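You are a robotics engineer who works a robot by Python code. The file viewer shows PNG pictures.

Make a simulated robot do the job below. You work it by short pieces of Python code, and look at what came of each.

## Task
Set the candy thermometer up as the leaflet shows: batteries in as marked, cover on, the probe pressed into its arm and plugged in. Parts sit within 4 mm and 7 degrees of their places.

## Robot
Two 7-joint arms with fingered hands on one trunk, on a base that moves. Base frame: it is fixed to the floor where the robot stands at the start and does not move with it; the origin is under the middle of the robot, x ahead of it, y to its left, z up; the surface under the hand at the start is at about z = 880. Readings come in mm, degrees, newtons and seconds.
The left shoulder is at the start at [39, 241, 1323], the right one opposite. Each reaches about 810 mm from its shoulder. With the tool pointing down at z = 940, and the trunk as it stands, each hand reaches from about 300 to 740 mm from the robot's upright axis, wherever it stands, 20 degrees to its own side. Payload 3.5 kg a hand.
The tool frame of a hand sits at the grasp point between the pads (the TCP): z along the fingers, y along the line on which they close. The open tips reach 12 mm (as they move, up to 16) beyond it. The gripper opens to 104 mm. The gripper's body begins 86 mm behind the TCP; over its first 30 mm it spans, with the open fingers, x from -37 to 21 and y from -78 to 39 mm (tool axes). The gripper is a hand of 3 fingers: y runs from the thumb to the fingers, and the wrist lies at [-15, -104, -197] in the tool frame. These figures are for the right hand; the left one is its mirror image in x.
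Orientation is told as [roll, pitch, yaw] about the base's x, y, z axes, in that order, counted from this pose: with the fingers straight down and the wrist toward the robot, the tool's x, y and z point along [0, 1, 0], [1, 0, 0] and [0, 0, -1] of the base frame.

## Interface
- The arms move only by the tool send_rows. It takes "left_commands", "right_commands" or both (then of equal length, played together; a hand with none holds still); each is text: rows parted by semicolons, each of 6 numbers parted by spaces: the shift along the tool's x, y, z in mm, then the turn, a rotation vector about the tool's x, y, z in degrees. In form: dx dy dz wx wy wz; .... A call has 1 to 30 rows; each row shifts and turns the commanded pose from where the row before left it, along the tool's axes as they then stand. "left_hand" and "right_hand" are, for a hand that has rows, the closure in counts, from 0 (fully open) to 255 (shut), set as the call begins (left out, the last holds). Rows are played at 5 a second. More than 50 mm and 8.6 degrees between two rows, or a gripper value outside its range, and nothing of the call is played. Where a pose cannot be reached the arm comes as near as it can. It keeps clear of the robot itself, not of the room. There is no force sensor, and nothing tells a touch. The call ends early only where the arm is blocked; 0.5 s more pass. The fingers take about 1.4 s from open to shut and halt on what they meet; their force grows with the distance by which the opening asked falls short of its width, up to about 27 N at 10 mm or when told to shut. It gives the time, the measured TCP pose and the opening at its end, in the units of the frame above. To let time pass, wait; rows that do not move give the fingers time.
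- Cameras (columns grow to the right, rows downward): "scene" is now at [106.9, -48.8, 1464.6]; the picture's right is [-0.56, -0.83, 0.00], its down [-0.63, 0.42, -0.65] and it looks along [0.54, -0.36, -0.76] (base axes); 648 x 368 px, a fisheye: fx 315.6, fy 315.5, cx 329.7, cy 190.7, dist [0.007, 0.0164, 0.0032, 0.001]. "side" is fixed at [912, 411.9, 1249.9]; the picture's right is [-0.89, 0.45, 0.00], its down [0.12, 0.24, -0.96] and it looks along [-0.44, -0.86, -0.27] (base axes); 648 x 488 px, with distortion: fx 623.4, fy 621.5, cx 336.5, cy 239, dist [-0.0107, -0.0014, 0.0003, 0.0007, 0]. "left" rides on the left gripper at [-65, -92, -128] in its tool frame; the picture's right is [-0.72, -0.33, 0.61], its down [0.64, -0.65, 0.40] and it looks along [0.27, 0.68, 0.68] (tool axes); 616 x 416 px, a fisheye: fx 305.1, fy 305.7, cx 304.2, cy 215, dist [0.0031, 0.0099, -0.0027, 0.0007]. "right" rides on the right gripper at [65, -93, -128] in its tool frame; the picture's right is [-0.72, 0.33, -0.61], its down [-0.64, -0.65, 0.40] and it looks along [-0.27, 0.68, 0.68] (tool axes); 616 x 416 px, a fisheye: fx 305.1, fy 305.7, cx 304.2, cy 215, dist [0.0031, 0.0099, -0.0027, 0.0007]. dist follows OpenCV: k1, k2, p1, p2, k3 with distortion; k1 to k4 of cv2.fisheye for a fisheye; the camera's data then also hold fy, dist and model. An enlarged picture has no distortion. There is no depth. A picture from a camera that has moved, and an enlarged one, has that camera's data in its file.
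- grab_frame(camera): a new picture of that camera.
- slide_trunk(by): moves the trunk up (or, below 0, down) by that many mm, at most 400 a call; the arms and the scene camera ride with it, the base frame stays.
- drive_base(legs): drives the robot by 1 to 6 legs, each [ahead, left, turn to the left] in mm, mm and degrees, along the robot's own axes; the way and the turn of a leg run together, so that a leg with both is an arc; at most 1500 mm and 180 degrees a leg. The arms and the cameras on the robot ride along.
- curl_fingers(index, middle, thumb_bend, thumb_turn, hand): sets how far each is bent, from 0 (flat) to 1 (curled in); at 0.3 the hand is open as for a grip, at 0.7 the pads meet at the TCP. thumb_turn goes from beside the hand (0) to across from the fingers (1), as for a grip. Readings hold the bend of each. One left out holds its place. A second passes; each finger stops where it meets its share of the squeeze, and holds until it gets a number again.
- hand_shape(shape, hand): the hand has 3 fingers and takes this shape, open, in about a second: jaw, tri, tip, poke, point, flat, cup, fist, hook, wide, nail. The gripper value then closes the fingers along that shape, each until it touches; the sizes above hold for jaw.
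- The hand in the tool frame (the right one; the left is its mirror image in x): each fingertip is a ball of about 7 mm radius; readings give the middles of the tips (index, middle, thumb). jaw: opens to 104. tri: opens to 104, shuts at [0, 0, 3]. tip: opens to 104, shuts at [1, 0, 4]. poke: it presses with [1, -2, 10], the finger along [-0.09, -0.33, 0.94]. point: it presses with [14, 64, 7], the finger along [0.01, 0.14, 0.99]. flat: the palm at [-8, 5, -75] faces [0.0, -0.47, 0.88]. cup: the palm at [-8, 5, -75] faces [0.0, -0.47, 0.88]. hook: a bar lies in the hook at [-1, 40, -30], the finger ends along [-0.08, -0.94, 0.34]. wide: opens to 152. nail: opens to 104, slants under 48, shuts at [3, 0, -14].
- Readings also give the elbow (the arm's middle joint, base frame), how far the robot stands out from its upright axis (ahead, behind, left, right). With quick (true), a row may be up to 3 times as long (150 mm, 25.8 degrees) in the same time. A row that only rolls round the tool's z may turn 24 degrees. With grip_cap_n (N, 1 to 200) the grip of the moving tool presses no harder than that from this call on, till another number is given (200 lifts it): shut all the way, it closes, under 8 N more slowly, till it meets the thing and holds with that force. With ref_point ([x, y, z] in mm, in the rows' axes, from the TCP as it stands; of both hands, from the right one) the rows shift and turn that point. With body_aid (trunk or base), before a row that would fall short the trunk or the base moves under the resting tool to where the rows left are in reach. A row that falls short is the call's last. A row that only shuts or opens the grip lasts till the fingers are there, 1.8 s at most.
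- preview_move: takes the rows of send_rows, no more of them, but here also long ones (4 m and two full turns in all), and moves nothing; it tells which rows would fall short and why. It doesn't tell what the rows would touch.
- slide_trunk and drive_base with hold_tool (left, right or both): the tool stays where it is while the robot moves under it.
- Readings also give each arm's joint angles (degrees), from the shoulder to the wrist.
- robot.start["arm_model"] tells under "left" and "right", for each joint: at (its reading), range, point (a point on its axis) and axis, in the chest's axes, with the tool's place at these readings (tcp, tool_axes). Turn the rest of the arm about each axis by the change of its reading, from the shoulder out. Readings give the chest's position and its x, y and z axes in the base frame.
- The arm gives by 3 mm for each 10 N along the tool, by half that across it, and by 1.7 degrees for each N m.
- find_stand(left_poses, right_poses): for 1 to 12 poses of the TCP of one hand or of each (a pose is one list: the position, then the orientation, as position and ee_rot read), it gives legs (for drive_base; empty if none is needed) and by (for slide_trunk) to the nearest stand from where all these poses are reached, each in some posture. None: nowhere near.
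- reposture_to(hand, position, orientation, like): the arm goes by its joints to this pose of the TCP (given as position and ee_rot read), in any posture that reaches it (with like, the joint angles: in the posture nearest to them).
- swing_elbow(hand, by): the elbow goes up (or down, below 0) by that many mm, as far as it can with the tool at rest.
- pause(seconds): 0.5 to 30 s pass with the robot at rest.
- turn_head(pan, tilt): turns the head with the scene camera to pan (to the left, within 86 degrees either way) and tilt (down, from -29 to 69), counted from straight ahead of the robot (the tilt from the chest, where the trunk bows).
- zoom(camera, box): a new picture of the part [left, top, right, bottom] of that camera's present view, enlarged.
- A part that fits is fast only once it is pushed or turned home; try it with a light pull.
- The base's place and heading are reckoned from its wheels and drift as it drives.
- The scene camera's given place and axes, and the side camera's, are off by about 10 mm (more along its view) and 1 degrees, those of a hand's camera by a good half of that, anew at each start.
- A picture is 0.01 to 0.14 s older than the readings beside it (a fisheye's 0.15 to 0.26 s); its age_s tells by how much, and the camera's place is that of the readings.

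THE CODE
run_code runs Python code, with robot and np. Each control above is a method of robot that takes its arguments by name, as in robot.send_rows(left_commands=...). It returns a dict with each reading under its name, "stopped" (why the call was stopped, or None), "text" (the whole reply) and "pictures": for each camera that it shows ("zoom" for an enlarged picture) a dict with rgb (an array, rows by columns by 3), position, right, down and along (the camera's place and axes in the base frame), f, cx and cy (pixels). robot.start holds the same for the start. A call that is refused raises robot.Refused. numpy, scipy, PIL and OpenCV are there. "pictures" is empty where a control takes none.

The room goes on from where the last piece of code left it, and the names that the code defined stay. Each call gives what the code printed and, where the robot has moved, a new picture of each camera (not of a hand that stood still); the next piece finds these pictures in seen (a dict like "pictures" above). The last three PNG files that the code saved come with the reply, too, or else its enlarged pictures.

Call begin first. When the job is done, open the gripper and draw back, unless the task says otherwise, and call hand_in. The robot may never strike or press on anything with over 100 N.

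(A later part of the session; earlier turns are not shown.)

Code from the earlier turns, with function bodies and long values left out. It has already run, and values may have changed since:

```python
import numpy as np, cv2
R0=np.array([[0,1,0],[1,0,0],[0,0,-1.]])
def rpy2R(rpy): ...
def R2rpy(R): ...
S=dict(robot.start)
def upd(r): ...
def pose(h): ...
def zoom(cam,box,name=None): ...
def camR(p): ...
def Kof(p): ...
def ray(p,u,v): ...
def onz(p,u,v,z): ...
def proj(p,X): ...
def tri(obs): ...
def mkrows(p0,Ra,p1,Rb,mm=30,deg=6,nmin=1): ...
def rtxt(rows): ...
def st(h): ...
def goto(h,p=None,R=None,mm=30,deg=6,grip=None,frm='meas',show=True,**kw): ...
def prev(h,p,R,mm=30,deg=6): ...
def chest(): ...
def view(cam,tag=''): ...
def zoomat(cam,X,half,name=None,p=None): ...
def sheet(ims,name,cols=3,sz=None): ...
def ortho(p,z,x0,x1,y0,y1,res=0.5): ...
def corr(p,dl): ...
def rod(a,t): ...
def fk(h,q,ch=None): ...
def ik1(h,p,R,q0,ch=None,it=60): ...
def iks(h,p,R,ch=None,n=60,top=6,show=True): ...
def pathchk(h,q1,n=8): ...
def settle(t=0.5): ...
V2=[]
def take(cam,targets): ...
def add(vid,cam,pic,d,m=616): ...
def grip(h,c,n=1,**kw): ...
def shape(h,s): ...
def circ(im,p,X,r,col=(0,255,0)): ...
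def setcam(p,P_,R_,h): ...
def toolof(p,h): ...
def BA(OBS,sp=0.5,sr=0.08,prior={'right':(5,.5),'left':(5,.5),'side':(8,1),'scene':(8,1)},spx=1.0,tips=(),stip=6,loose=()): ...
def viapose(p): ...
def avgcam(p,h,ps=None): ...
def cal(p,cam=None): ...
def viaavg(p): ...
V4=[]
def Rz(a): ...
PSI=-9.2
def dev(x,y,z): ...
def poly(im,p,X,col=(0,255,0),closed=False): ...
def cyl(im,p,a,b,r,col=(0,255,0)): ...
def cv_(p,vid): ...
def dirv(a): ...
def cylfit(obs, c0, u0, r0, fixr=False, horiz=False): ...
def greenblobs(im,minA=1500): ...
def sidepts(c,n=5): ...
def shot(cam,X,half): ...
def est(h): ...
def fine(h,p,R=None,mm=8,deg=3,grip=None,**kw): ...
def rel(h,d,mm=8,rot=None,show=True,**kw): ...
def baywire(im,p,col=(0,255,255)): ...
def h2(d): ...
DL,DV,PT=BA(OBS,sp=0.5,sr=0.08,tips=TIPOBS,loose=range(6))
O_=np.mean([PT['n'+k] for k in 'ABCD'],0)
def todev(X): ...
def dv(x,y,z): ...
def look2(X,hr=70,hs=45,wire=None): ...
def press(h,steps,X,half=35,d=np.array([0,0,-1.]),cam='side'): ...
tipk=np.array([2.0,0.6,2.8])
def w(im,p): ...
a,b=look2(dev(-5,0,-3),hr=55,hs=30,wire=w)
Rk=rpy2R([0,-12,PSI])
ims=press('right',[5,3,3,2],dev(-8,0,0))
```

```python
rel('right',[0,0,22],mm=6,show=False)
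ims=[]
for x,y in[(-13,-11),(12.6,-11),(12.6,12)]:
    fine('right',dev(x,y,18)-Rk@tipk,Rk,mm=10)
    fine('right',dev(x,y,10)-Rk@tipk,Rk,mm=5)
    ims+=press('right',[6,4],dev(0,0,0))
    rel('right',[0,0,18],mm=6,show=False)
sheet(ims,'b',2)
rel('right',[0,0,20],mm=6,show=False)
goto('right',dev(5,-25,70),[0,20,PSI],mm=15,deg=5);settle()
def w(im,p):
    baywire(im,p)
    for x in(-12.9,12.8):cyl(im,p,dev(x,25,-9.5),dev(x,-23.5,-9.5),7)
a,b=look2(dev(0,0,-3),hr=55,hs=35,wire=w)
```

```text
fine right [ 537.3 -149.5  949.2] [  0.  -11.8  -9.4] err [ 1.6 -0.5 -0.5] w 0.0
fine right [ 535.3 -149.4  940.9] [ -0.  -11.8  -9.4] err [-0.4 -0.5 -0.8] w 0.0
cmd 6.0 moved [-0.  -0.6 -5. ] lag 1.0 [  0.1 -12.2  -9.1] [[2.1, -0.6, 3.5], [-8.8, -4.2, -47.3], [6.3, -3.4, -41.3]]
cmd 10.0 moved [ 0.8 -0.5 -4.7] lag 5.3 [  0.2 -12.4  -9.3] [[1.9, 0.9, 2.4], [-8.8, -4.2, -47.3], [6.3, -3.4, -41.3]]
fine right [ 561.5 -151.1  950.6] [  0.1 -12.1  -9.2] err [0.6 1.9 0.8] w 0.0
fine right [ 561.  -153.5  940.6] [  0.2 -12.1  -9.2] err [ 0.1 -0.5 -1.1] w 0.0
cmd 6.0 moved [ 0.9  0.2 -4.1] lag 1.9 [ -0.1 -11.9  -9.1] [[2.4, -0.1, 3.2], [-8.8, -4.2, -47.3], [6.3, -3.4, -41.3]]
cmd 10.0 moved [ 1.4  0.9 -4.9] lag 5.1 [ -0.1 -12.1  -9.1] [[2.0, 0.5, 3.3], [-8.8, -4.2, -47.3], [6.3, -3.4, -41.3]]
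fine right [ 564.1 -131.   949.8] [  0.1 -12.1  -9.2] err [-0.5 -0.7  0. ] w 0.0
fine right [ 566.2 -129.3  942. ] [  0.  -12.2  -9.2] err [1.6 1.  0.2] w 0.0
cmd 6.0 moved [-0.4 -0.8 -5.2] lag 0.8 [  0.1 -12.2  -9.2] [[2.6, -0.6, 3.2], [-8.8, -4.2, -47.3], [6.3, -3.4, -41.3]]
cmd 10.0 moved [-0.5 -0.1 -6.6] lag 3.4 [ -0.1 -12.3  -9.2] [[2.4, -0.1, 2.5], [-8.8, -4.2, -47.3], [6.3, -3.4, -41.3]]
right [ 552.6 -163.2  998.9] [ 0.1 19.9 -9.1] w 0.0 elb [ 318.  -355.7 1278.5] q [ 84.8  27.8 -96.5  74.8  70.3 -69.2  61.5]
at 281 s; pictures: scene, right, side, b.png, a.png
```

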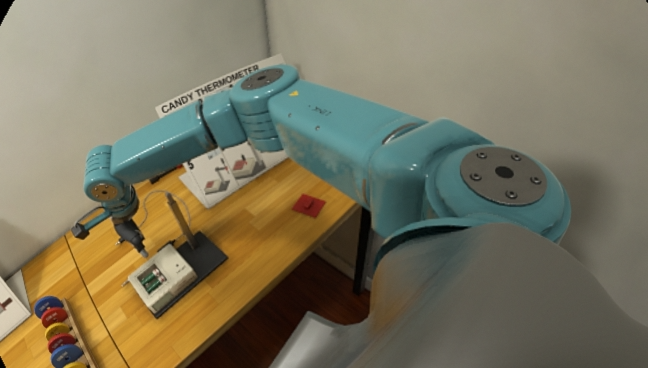

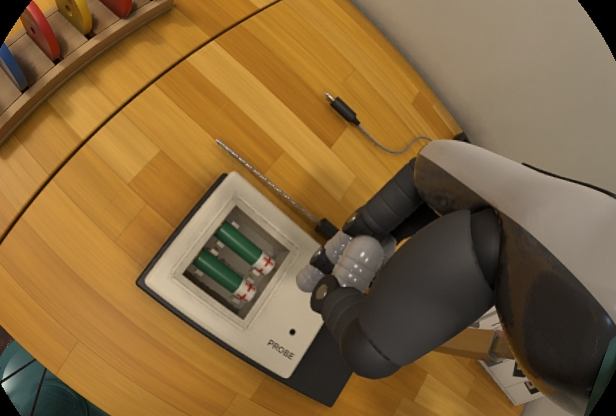

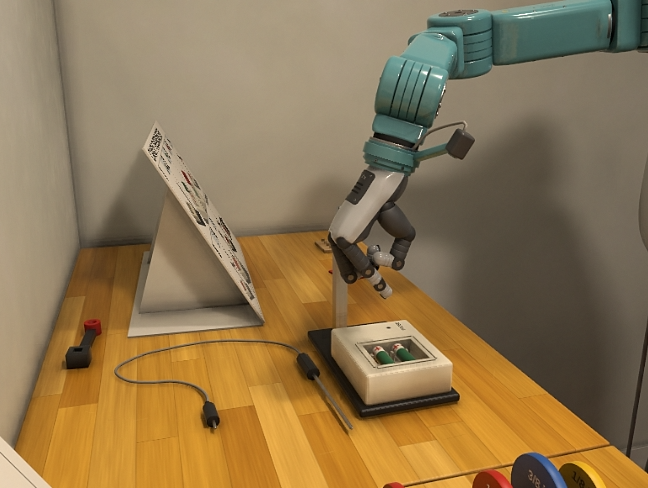

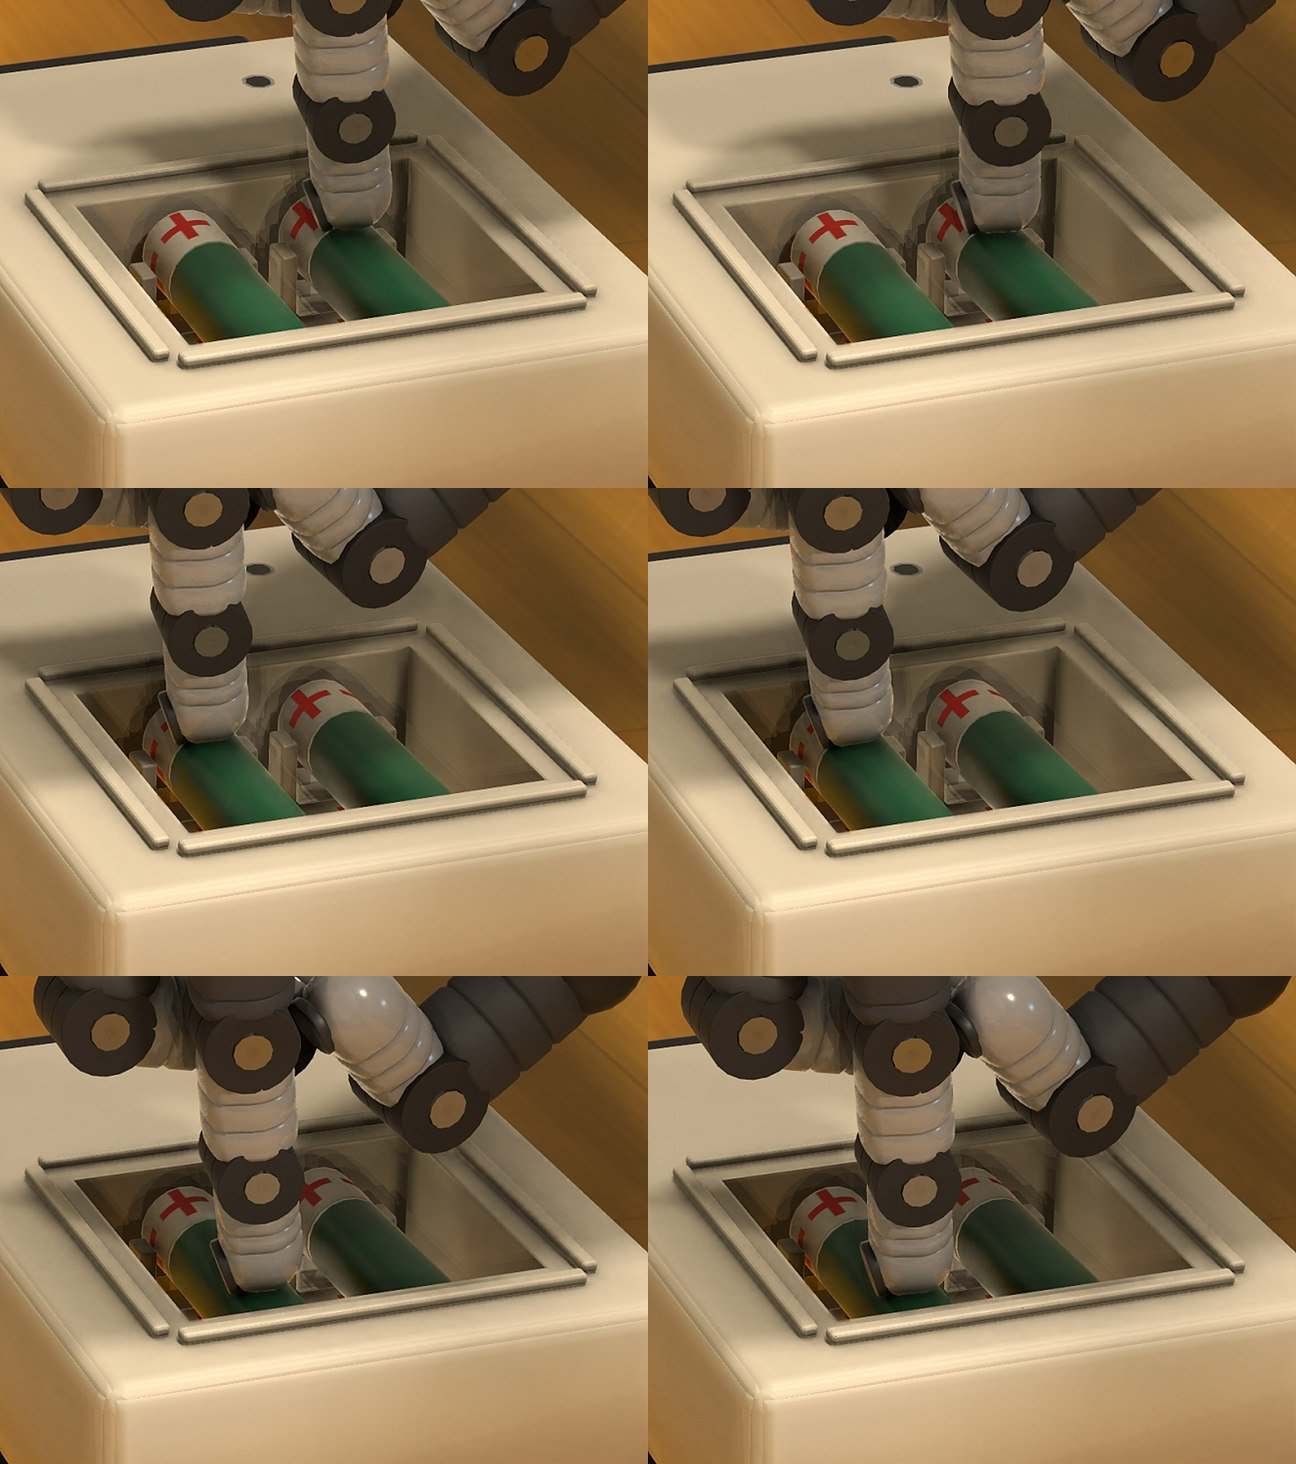

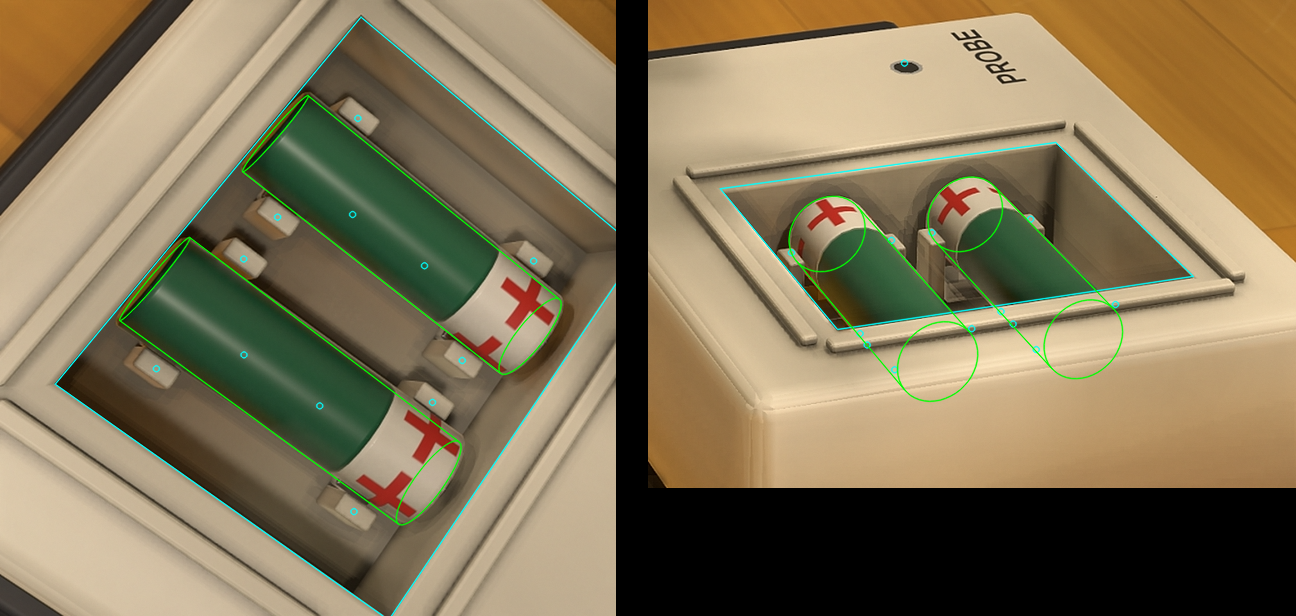

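```python
kt=tri([(cv_(V2[i]['z'][1],10+i),u%616,v%616) for i,(u,v) in enumerate([(995,299),(1021,959),(397,277),(976,306)])]);print(kt)
CC=np.mean([PT[k] for k in('c1','c2','c3','c4')],0);CY=4.9;print(CC)
def box(im,p,c,R,hx,hy,z0,z1,col=(0,255,0)):
    q=np.array([[-hx,-hy],[hx,-hy],[hx,hy],[-hx,hy]])
    for z in(z0,z1):poly(im,p,c+np.c_[q,np.full(4,z)]@R.T,col,True)
    for a in q:poly(im,p,c+np.array([[*a,z0],[*a,z1]])@R.T,col)
out=[]
for i in(1,3):
    z=V2[i]['z'][1];p=cv_(z,10+i);im=z['rgb'].copy();box(im,p,CC,Rz(CY),34.5,30.5,-3,0);box(im,p,CC,Rz(CY),6,15,0,kt[0][2]-CC[2]);out.append(im)
for i in(1,3):
    z=V4[i]['z'][0];p=cv_(z,20+i);im=z['rgb'].copy();box(im,p,O_,Rz(PSI),34.5,30.5,0,0);out.append(im)
sheet(out,'a',2)
goto('right',[480,-150,1100],[0,0,-15],mm=30)
shape('right','tri');grip('right',195)
goto('right',[420,-400,1100],[0,0,0],mm=40)
goto('right',[CC[0],CC[1],960],[0,0,CY],mm=30);settle()
```

```text
(array([ 392.8, -528.8,  892.4]), [0.2, 0.4, 0.3, 0.3])
[ 392.2 -529.7  882.7]
right [ 481.  -149.9 1099.6] [  0.    0.  -14.8] w 0.0 elb [ 297.5 -406.8 1333.1] q [ 95.6  37.8 -98.7 116.7  51.5 -86.4  97.4]
right [ 416.3 -401.  1098.7] [ 0.  -0.2 -0.4] w 25.3 elb [  64.6 -541.  1322.2] q [ 93.4  90.5 -96.6 123.4  62.6 -55.1  42.1]
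right [ 393.3 -528.3  961.6] [0.3 0.1 5.2] w 25.3 elb [  53.1 -544.  1307.4] q [  78.1   91.7 -107.3   95.1   89.5  -21.    -2.8]
at 290 s; pictures: scene, right, side, a.png
```

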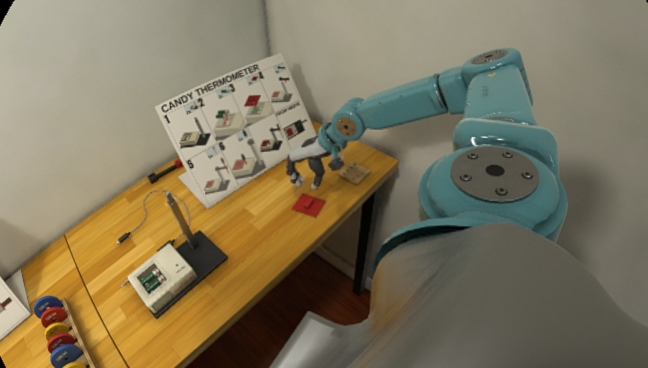

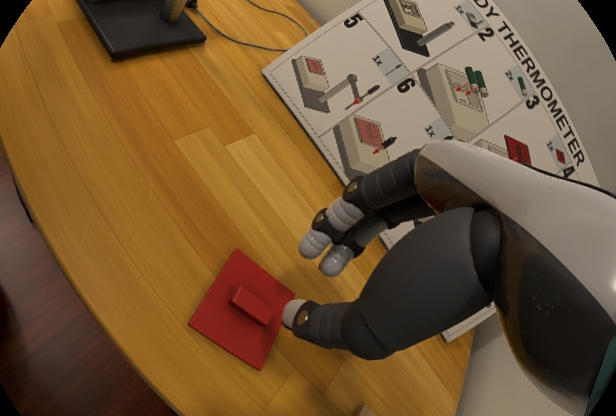

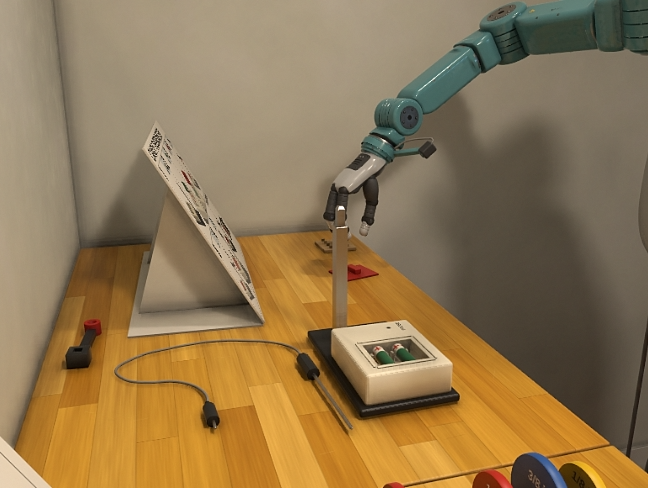

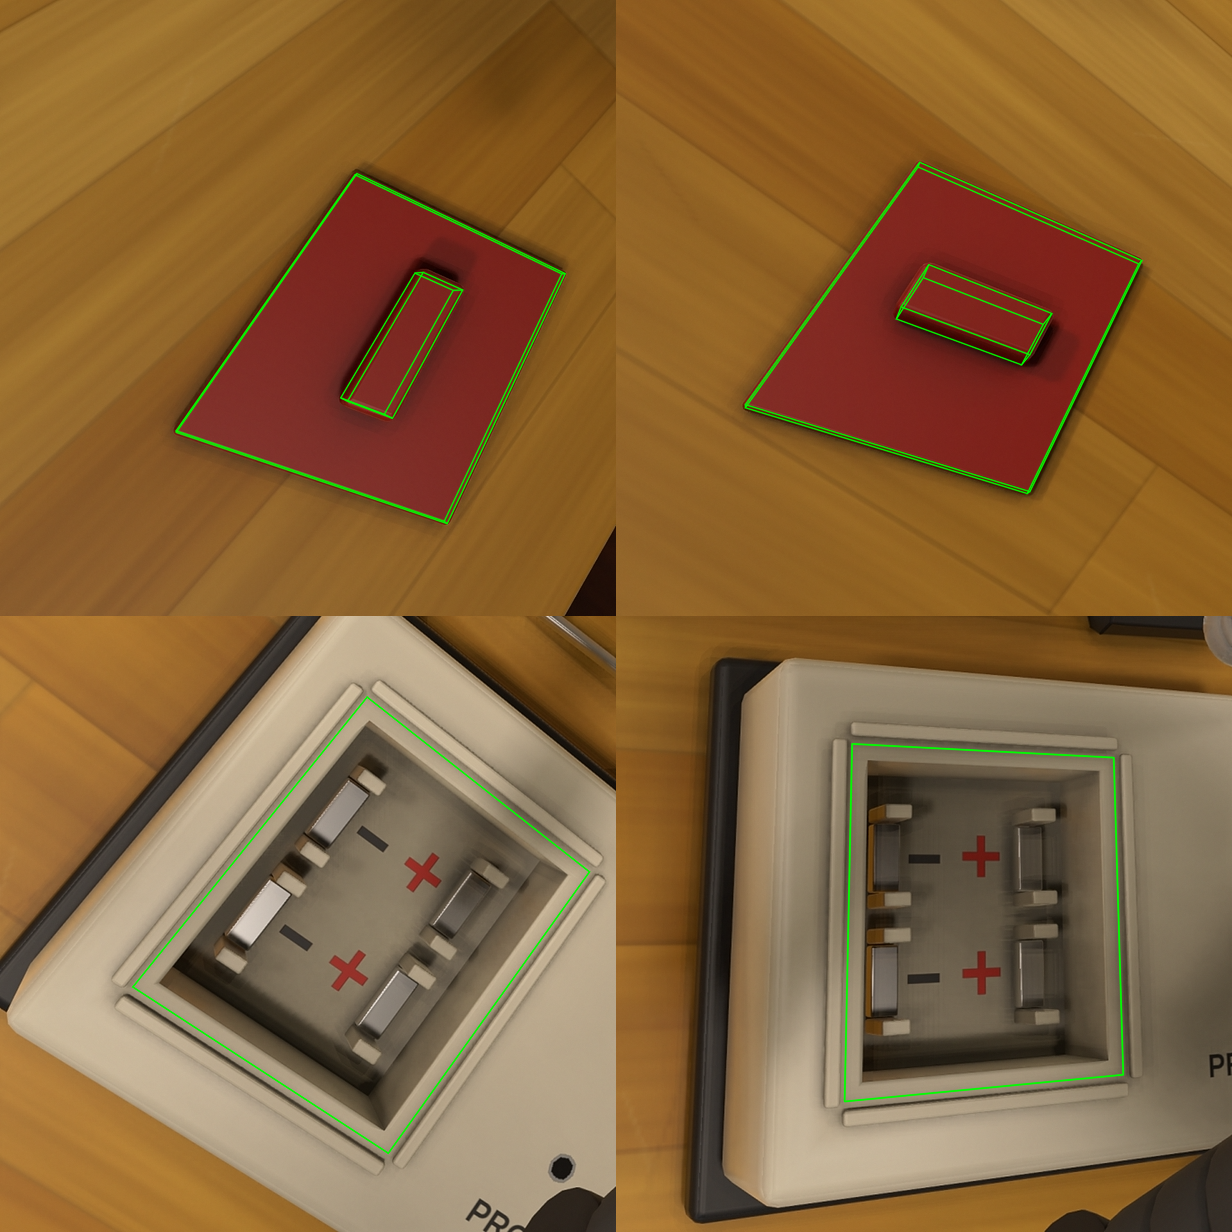

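```python
CC=np.array([392.4,-529.4,882.7])
grip('right',205)
fine('right',CC+[0,0,30],[0,0,CY],mm=10)
fine('right',CC+[0,0,15],[0,0,CY],mm=5)
def w(im,p): box(im,p,CC,Rz(CY),34.5,30.5,-3,0);box(im,p,CC,Rz(CY),6,15,0,9.7)
ims=press('right',[1.5,1.5],CC+[0,0,10],half=30)
a,b=look2(CC+[0,0,5],hr=90,hs=35,wire=w)
```

```text
fine right [ 391.9 -529.9  912. ] [-0.2 -0.1  4.7] err [-0.5 -0.5 -0.7] w 21.3
fine right [ 392.8 -529.4  897. ] [-0.2 -0.1  4.7] err [ 0.4  0.  -0.7] w 21.3
cmd 1.5 moved [ 0.4 -0.8 -0.5] lag 1.0 [-0.2 -0.   4.7] [[8.7, 17.3, 3.8], [-9.8, 17.4, 3.6], [0.2, -18.6, 3.5]]
cmd 3.0 moved [ 0.7 -0.7 -0.9] lag 2.1 [-0.3 -0.   4.7] [[8.7, 17.3, 3.8], [-9.8, 17.4, 3.6], [0.2, -18.6, 3.5]]
at 296 s; pictures: scene, right, side, a.png
```

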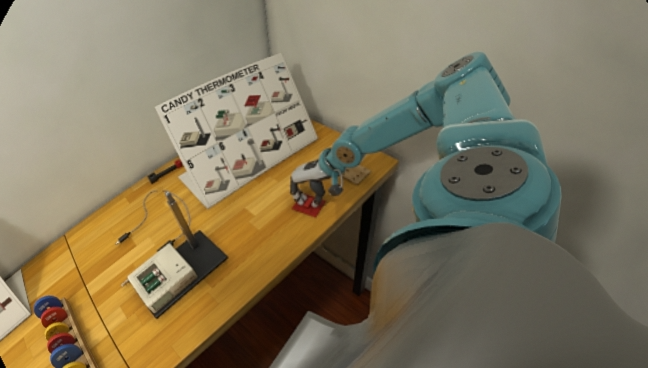

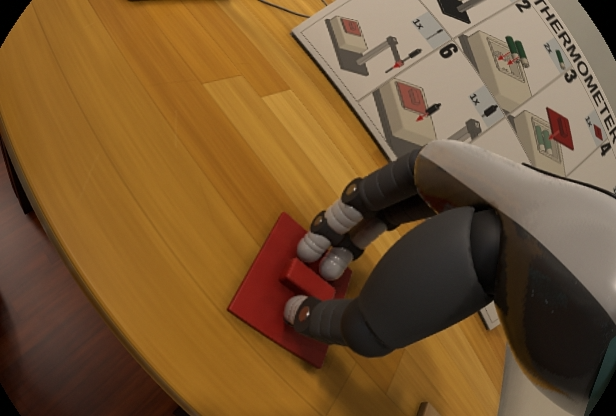

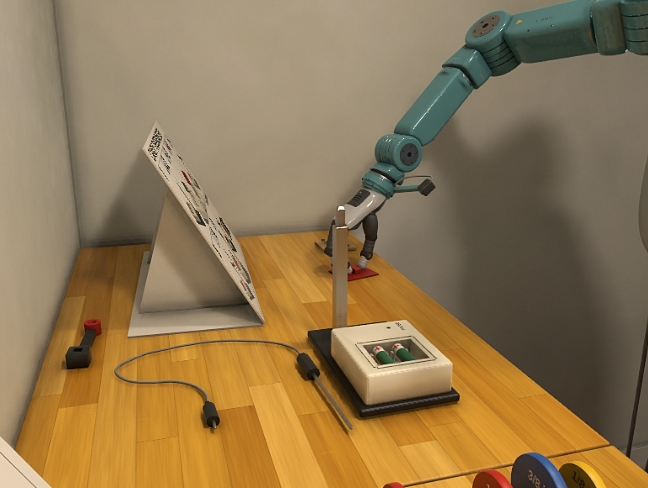

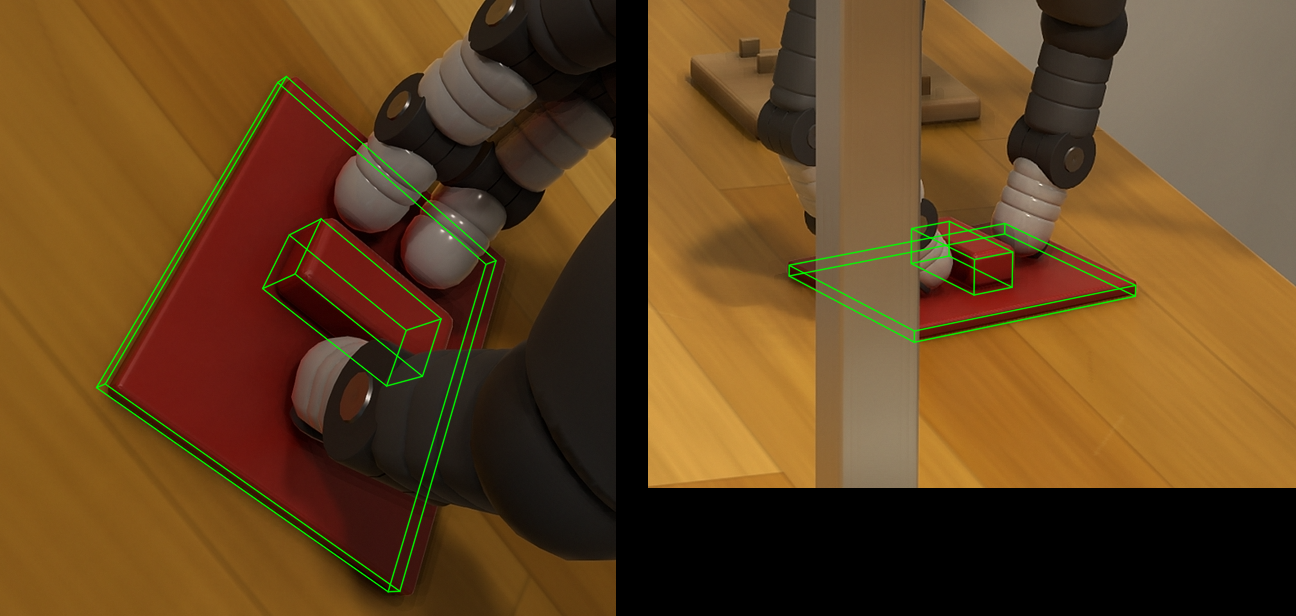

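```python
rel('right',[0,0,1.6],show=False)
grip('right',255,n=3,grip_cap_n=7);print(S['right_gripper_width'],S['right_fingertips'])
rel('right',[0,0,15],mm=4)
print(S['right_gripper_width'],S['right_fingertips'])
P_,R_=est('right');cc=np.array([0,0,12.4])
def w(im,p):
    P_,R_=est('right');Rc=R_@R0;c=P_+R_@cc
    box(im,p,c,Rc,34.5,30.5,-3,0);box(im,p,c,Rc,6,15,0,9.7)
a,b=look2(P_,hr=100,hs=35,wire=w)
```

```text
9.4 [[8.8, 12.7, 3.6], [-9.5, 12.1, 4.1], [-0.6, -12.2, 2.7]]
rel right [ 392.5 -529.6  911.8] [-0.2  0.1  5.1] w 8.3
8.3 [[8.9, 11.8, 3.8], [-8.4, 12.1, 4.0], [-0.6, -12.2, 2.7]]
at 300 s; pictures: scene, right, side, a.png
```

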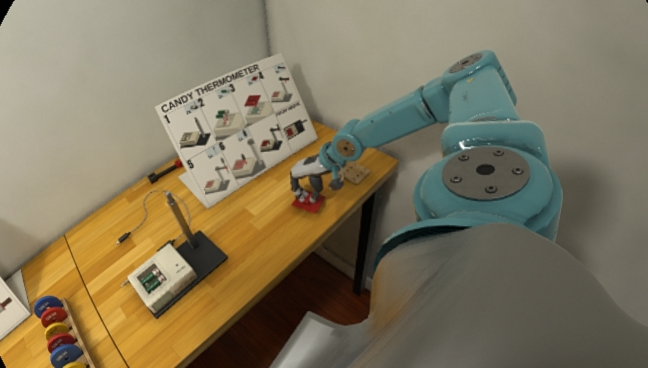

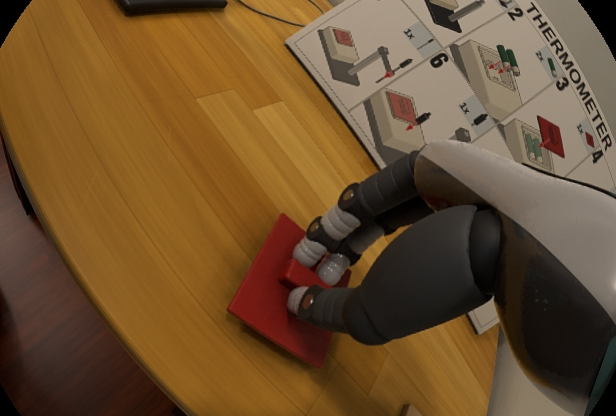

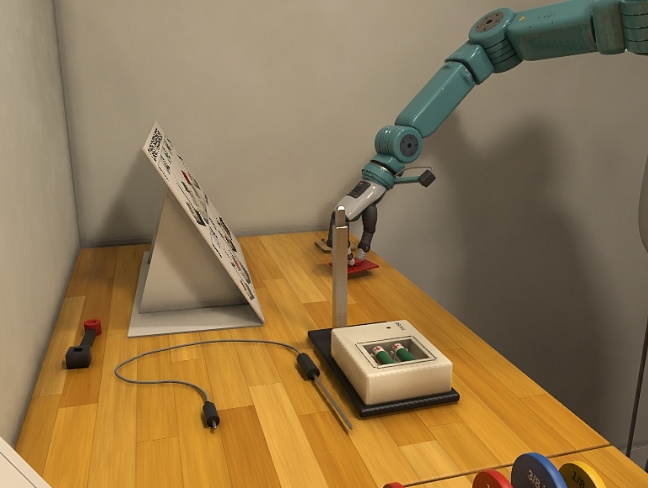

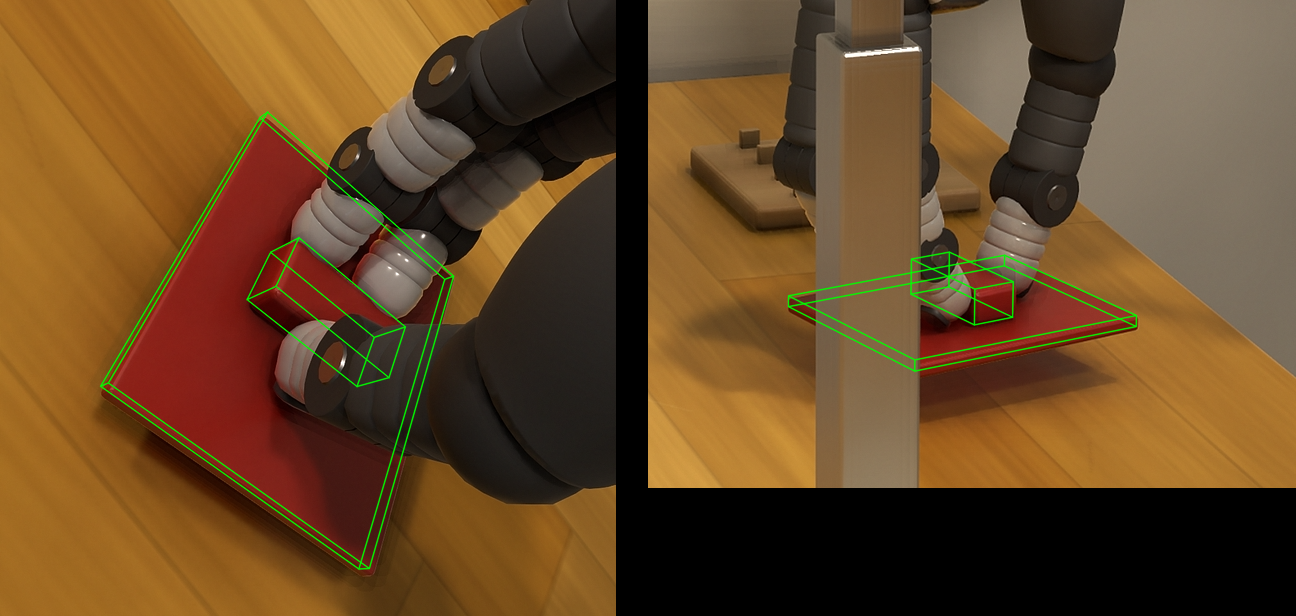

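```python
goto('right',[420,-440,965],[0,0,0],mm=15)
goto('right',[440,-300,985],[0,0,-5],mm=15);print(S['right_fingertips'])
goto('right',[500,-160,985],[0,0,PSI],mm=15)
goto('right',dev(0,0,45),[0,0,PSI],mm=12)
fine('right',dev(0,0,13+3+8),[0,0,PSI],mm=6);print(S['right_fingertips'])
def w(im,p):
    baywire(im,p);box(im,p,dev(0,0,11),Rz(PSI),34.5,30.5,-3,0)
a,b=look2(dev(0,0,8),hr=100,hs=45,wire=w);sheet([a,b],'b',2)
```

```text
right [ 420.9 -440.   966.7] [ 0.  -0.1 -0.2] w 8.3 elb [  87.7 -538.8 1295.9] q [  74.3   85.5 -101.3  109.1   46.7  -32.2   49.2]
right [ 439.8 -300.6  983.7] [ 0.2  0.1 -4.9] w 10.5 elb [ 169.4 -509.7 1276.1] q [ 76.   68.5 -99.4 121.6  32.7 -58.8  78. ]
[[8.9, 11.8, 3.8], [-8.8, 12.3, 3.3], [0.8, -13.3, 2.6]]
right [ 500.  -160.3  984.3] [ 0.2  0.  -9.3] w 10.9 elb [ 284.  -406.1 1247.4] q [ 76.9  38.6 -96.4 107.4  34.7 -75.   89.6]
right [ 553.5 -137.5  974.9] [ 0.2 -0.1 -9.3] w 10.9 elb [ 301.9 -368.6 1240.9] q [ 77.7  30.  -96.3  91.7  37.8 -69.3  84.9]
fine right [ 552.5 -138.4  952.7] [-0.2  0.3 -9.2] err [ 0.8 -0.  -0.4] w 10.9
[[8.9, 11.8, 3.8], [-8.8, 12.3, 3.3], [0.1, -13.4, 3.5]]
at 310 s; pictures: scene, right, side, a.png, b.png
```

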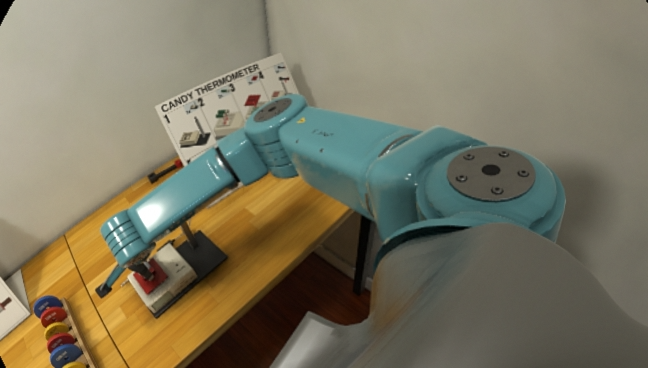

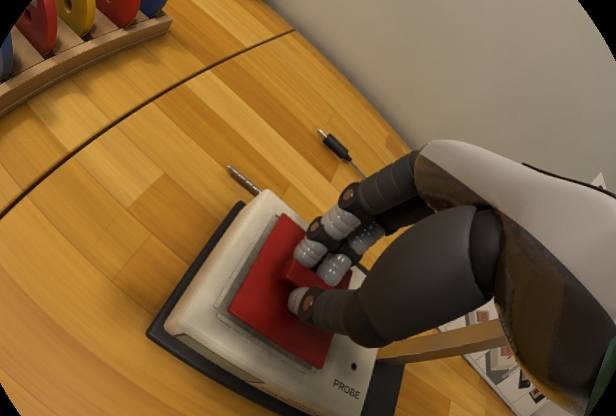

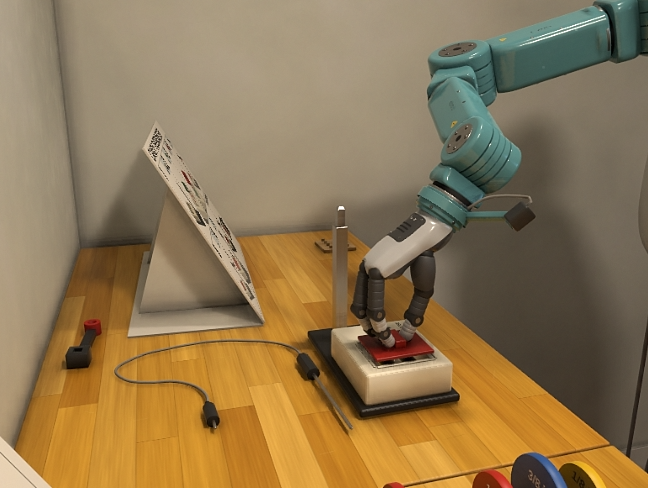

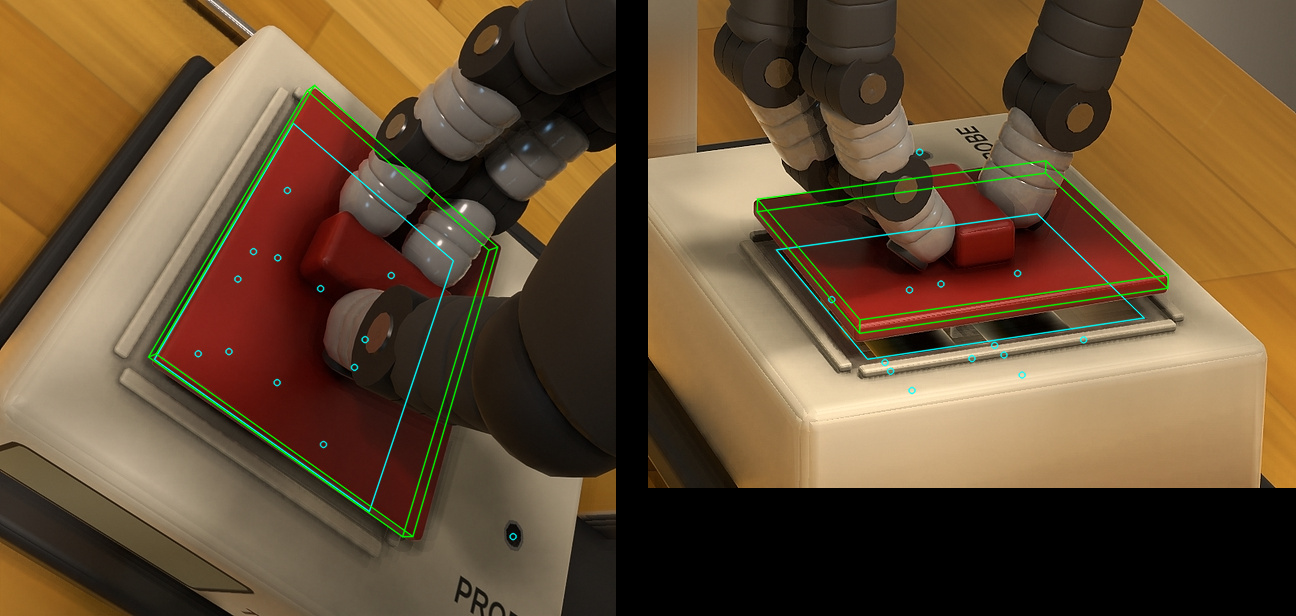

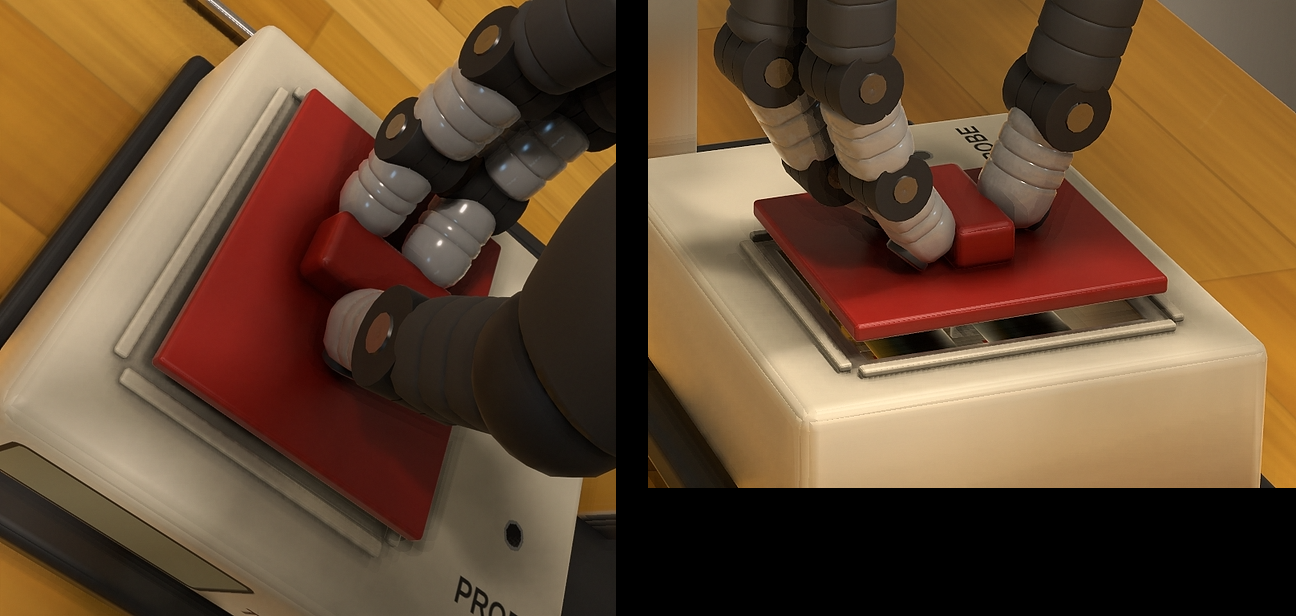

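```python
rel('right',dv(-0.5,0.6,-3),mm=3,show=False)
ims=press('right',[3,2,2,2],dev(0,0,3),half=45);sheet(ims,'a',2)
```

```text
cmd 3.0 moved [-0.1 -0.6 -2.8] lag 0.2 [-0.2  0.3 -9.2] [[8.9, 11.9, 3.9], [-9.5, 12.4, 4.0], [0.1, -13.4, 3.5]]
cmd 5.0 moved [ 0.1  0.5 -3.9] lag 1.1 [-0.1  0.3 -9.2] [[8.9, 12.6, 2.9], [-9.5, 12.4, 4.0], [0.1, -13.4, 3.5]]
cmd 7.0 moved [ 0.1  0.6 -4. ] lag 3.0 [-0.1  0.2 -9.2] [[8.9, 12.6, 2.9], [-8.9, 12.1, 2.7], [0.1, -13.4, 3.5]]
cmd 9.0 moved [ 0.2  0.6 -4. ] lag 5.0 [-0.   0.3 -9.2] [[8.9, 12.6, 2.9], [-8.9, 12.1, 2.7], [0.1, -13.4, 3.5]]
at 316 s; pictures: scene, right, side, a.png
```

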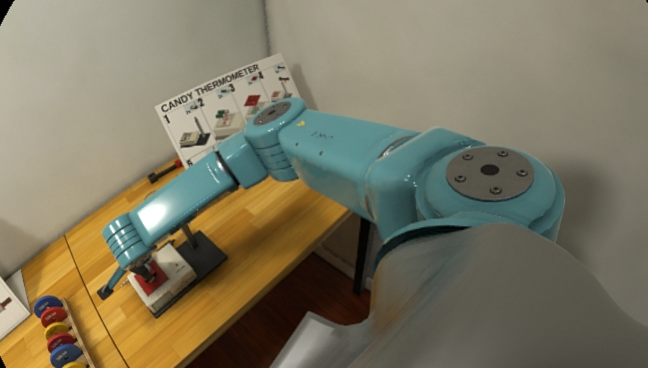

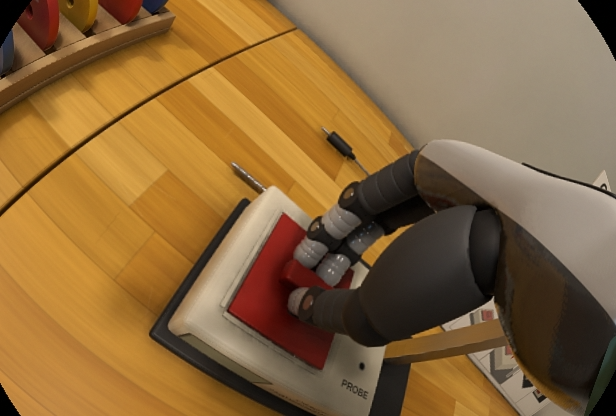

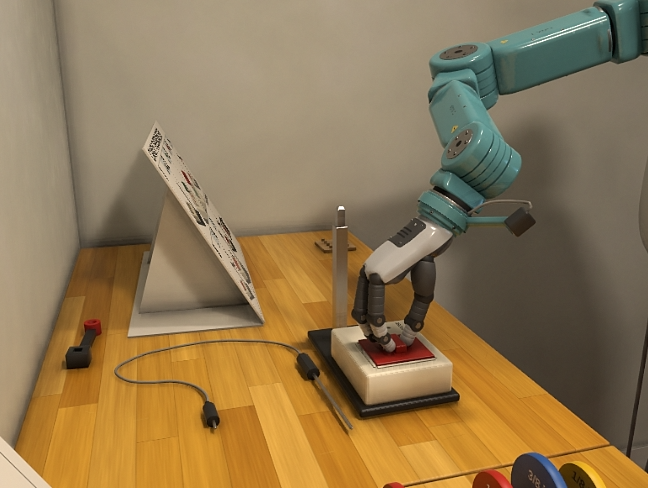

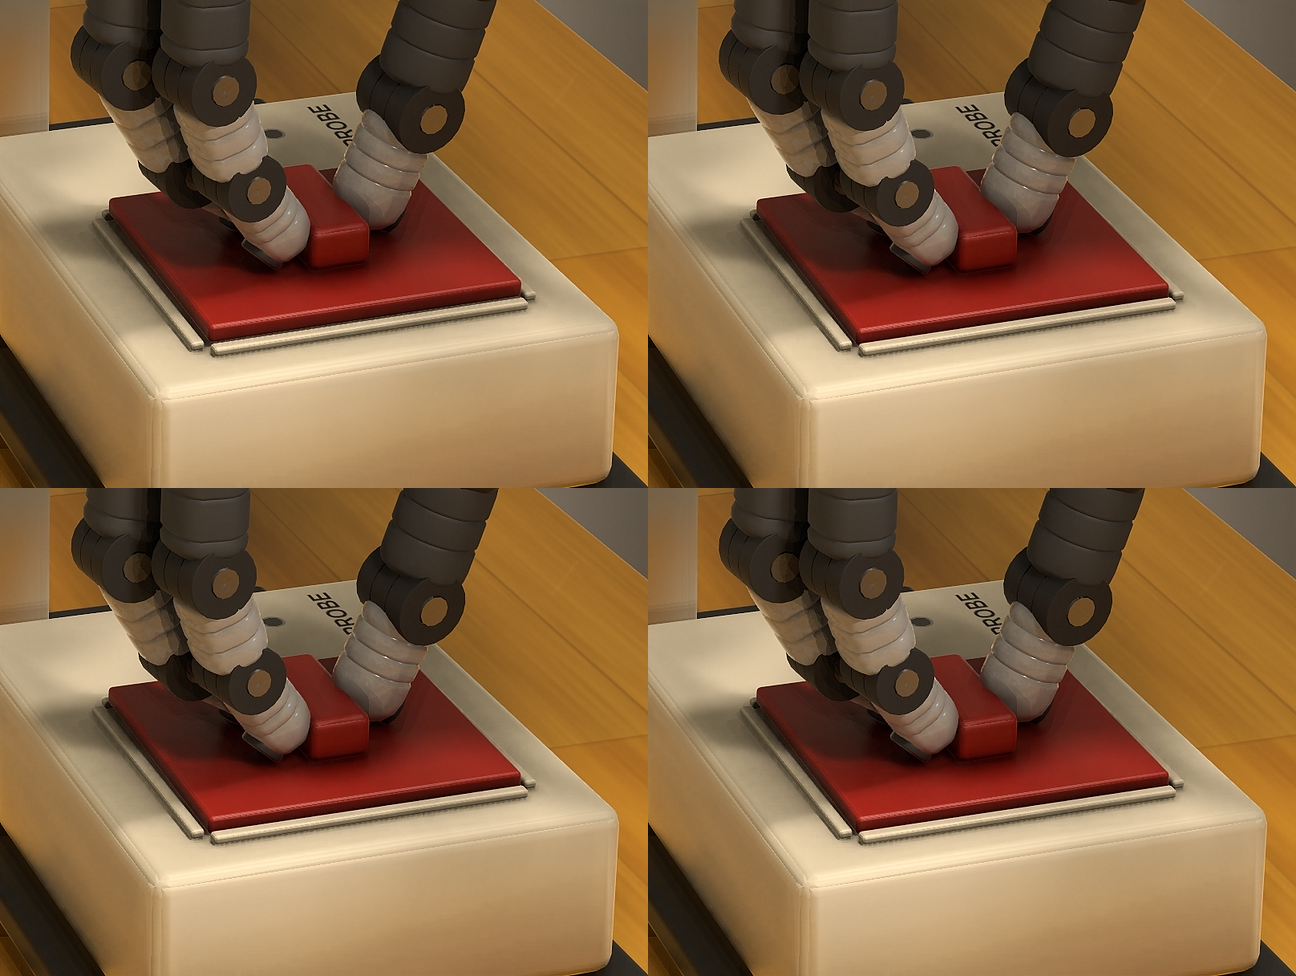

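```python
ims=press('right',[3],dev(0,0,3),half=45)
def w(im,p):
    box(im,p,dev(0,0,3),Rz(PSI),34.5,30.5,-3,0)
a,b=look2(dev(0,0,3),hr=100,hs=40,wire=w)
```

```text
cmd 3.0 moved [ 1.6 -1.   0.3] lag 3.3 [ 0.1  0.3 -9.2] [[8.9, 12.6, 2.9], [-8.9, 12.2, 4.0], [0.1, -13.4, 3.5]]
at 317 s; pictures: scene, side, a.png
```

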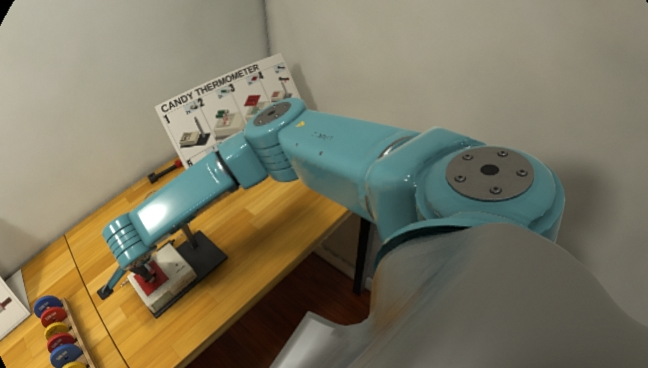

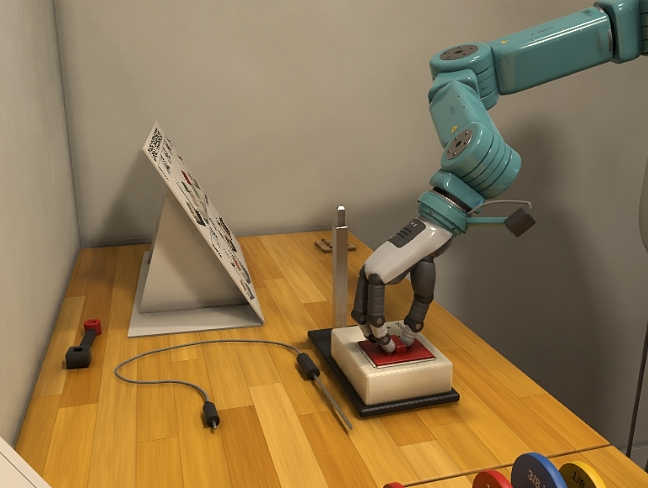

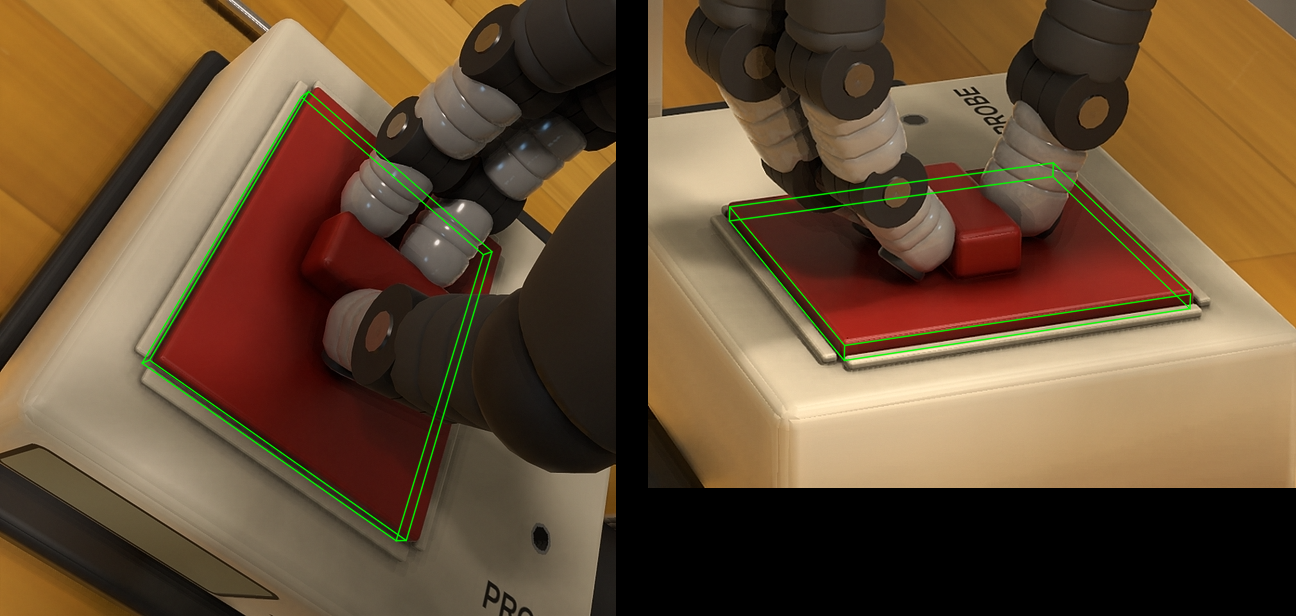

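```python
rel('right',[0,0,7.5],mm=2)
grip('right',205,n=3)
rel('right',[0,0,40],mm=8,show=False)
goto('right',dev(30,-30,80),[0,30,PSI],mm=15,deg=5);grip('right',60);settle()
a,b=look2(dev(0,0,3),hr=65,hs=40,wire=w);sheet([a,b],'b',2)
```

```text
rel right [ 552.  -138.   947.1] [-0.1  0.3 -9.2] w 10.0
right [ 576.4 -172.8 1008.8] [-0.2 29.7 -8.9] w 19.0 elb [ 329.8 -308.2 1267.6] q [ 82.3  18.4 -86.1  49.6  76.9 -78.4  41. ]
at 325 s; pictures: scene, right, side, a.png, b.png
```

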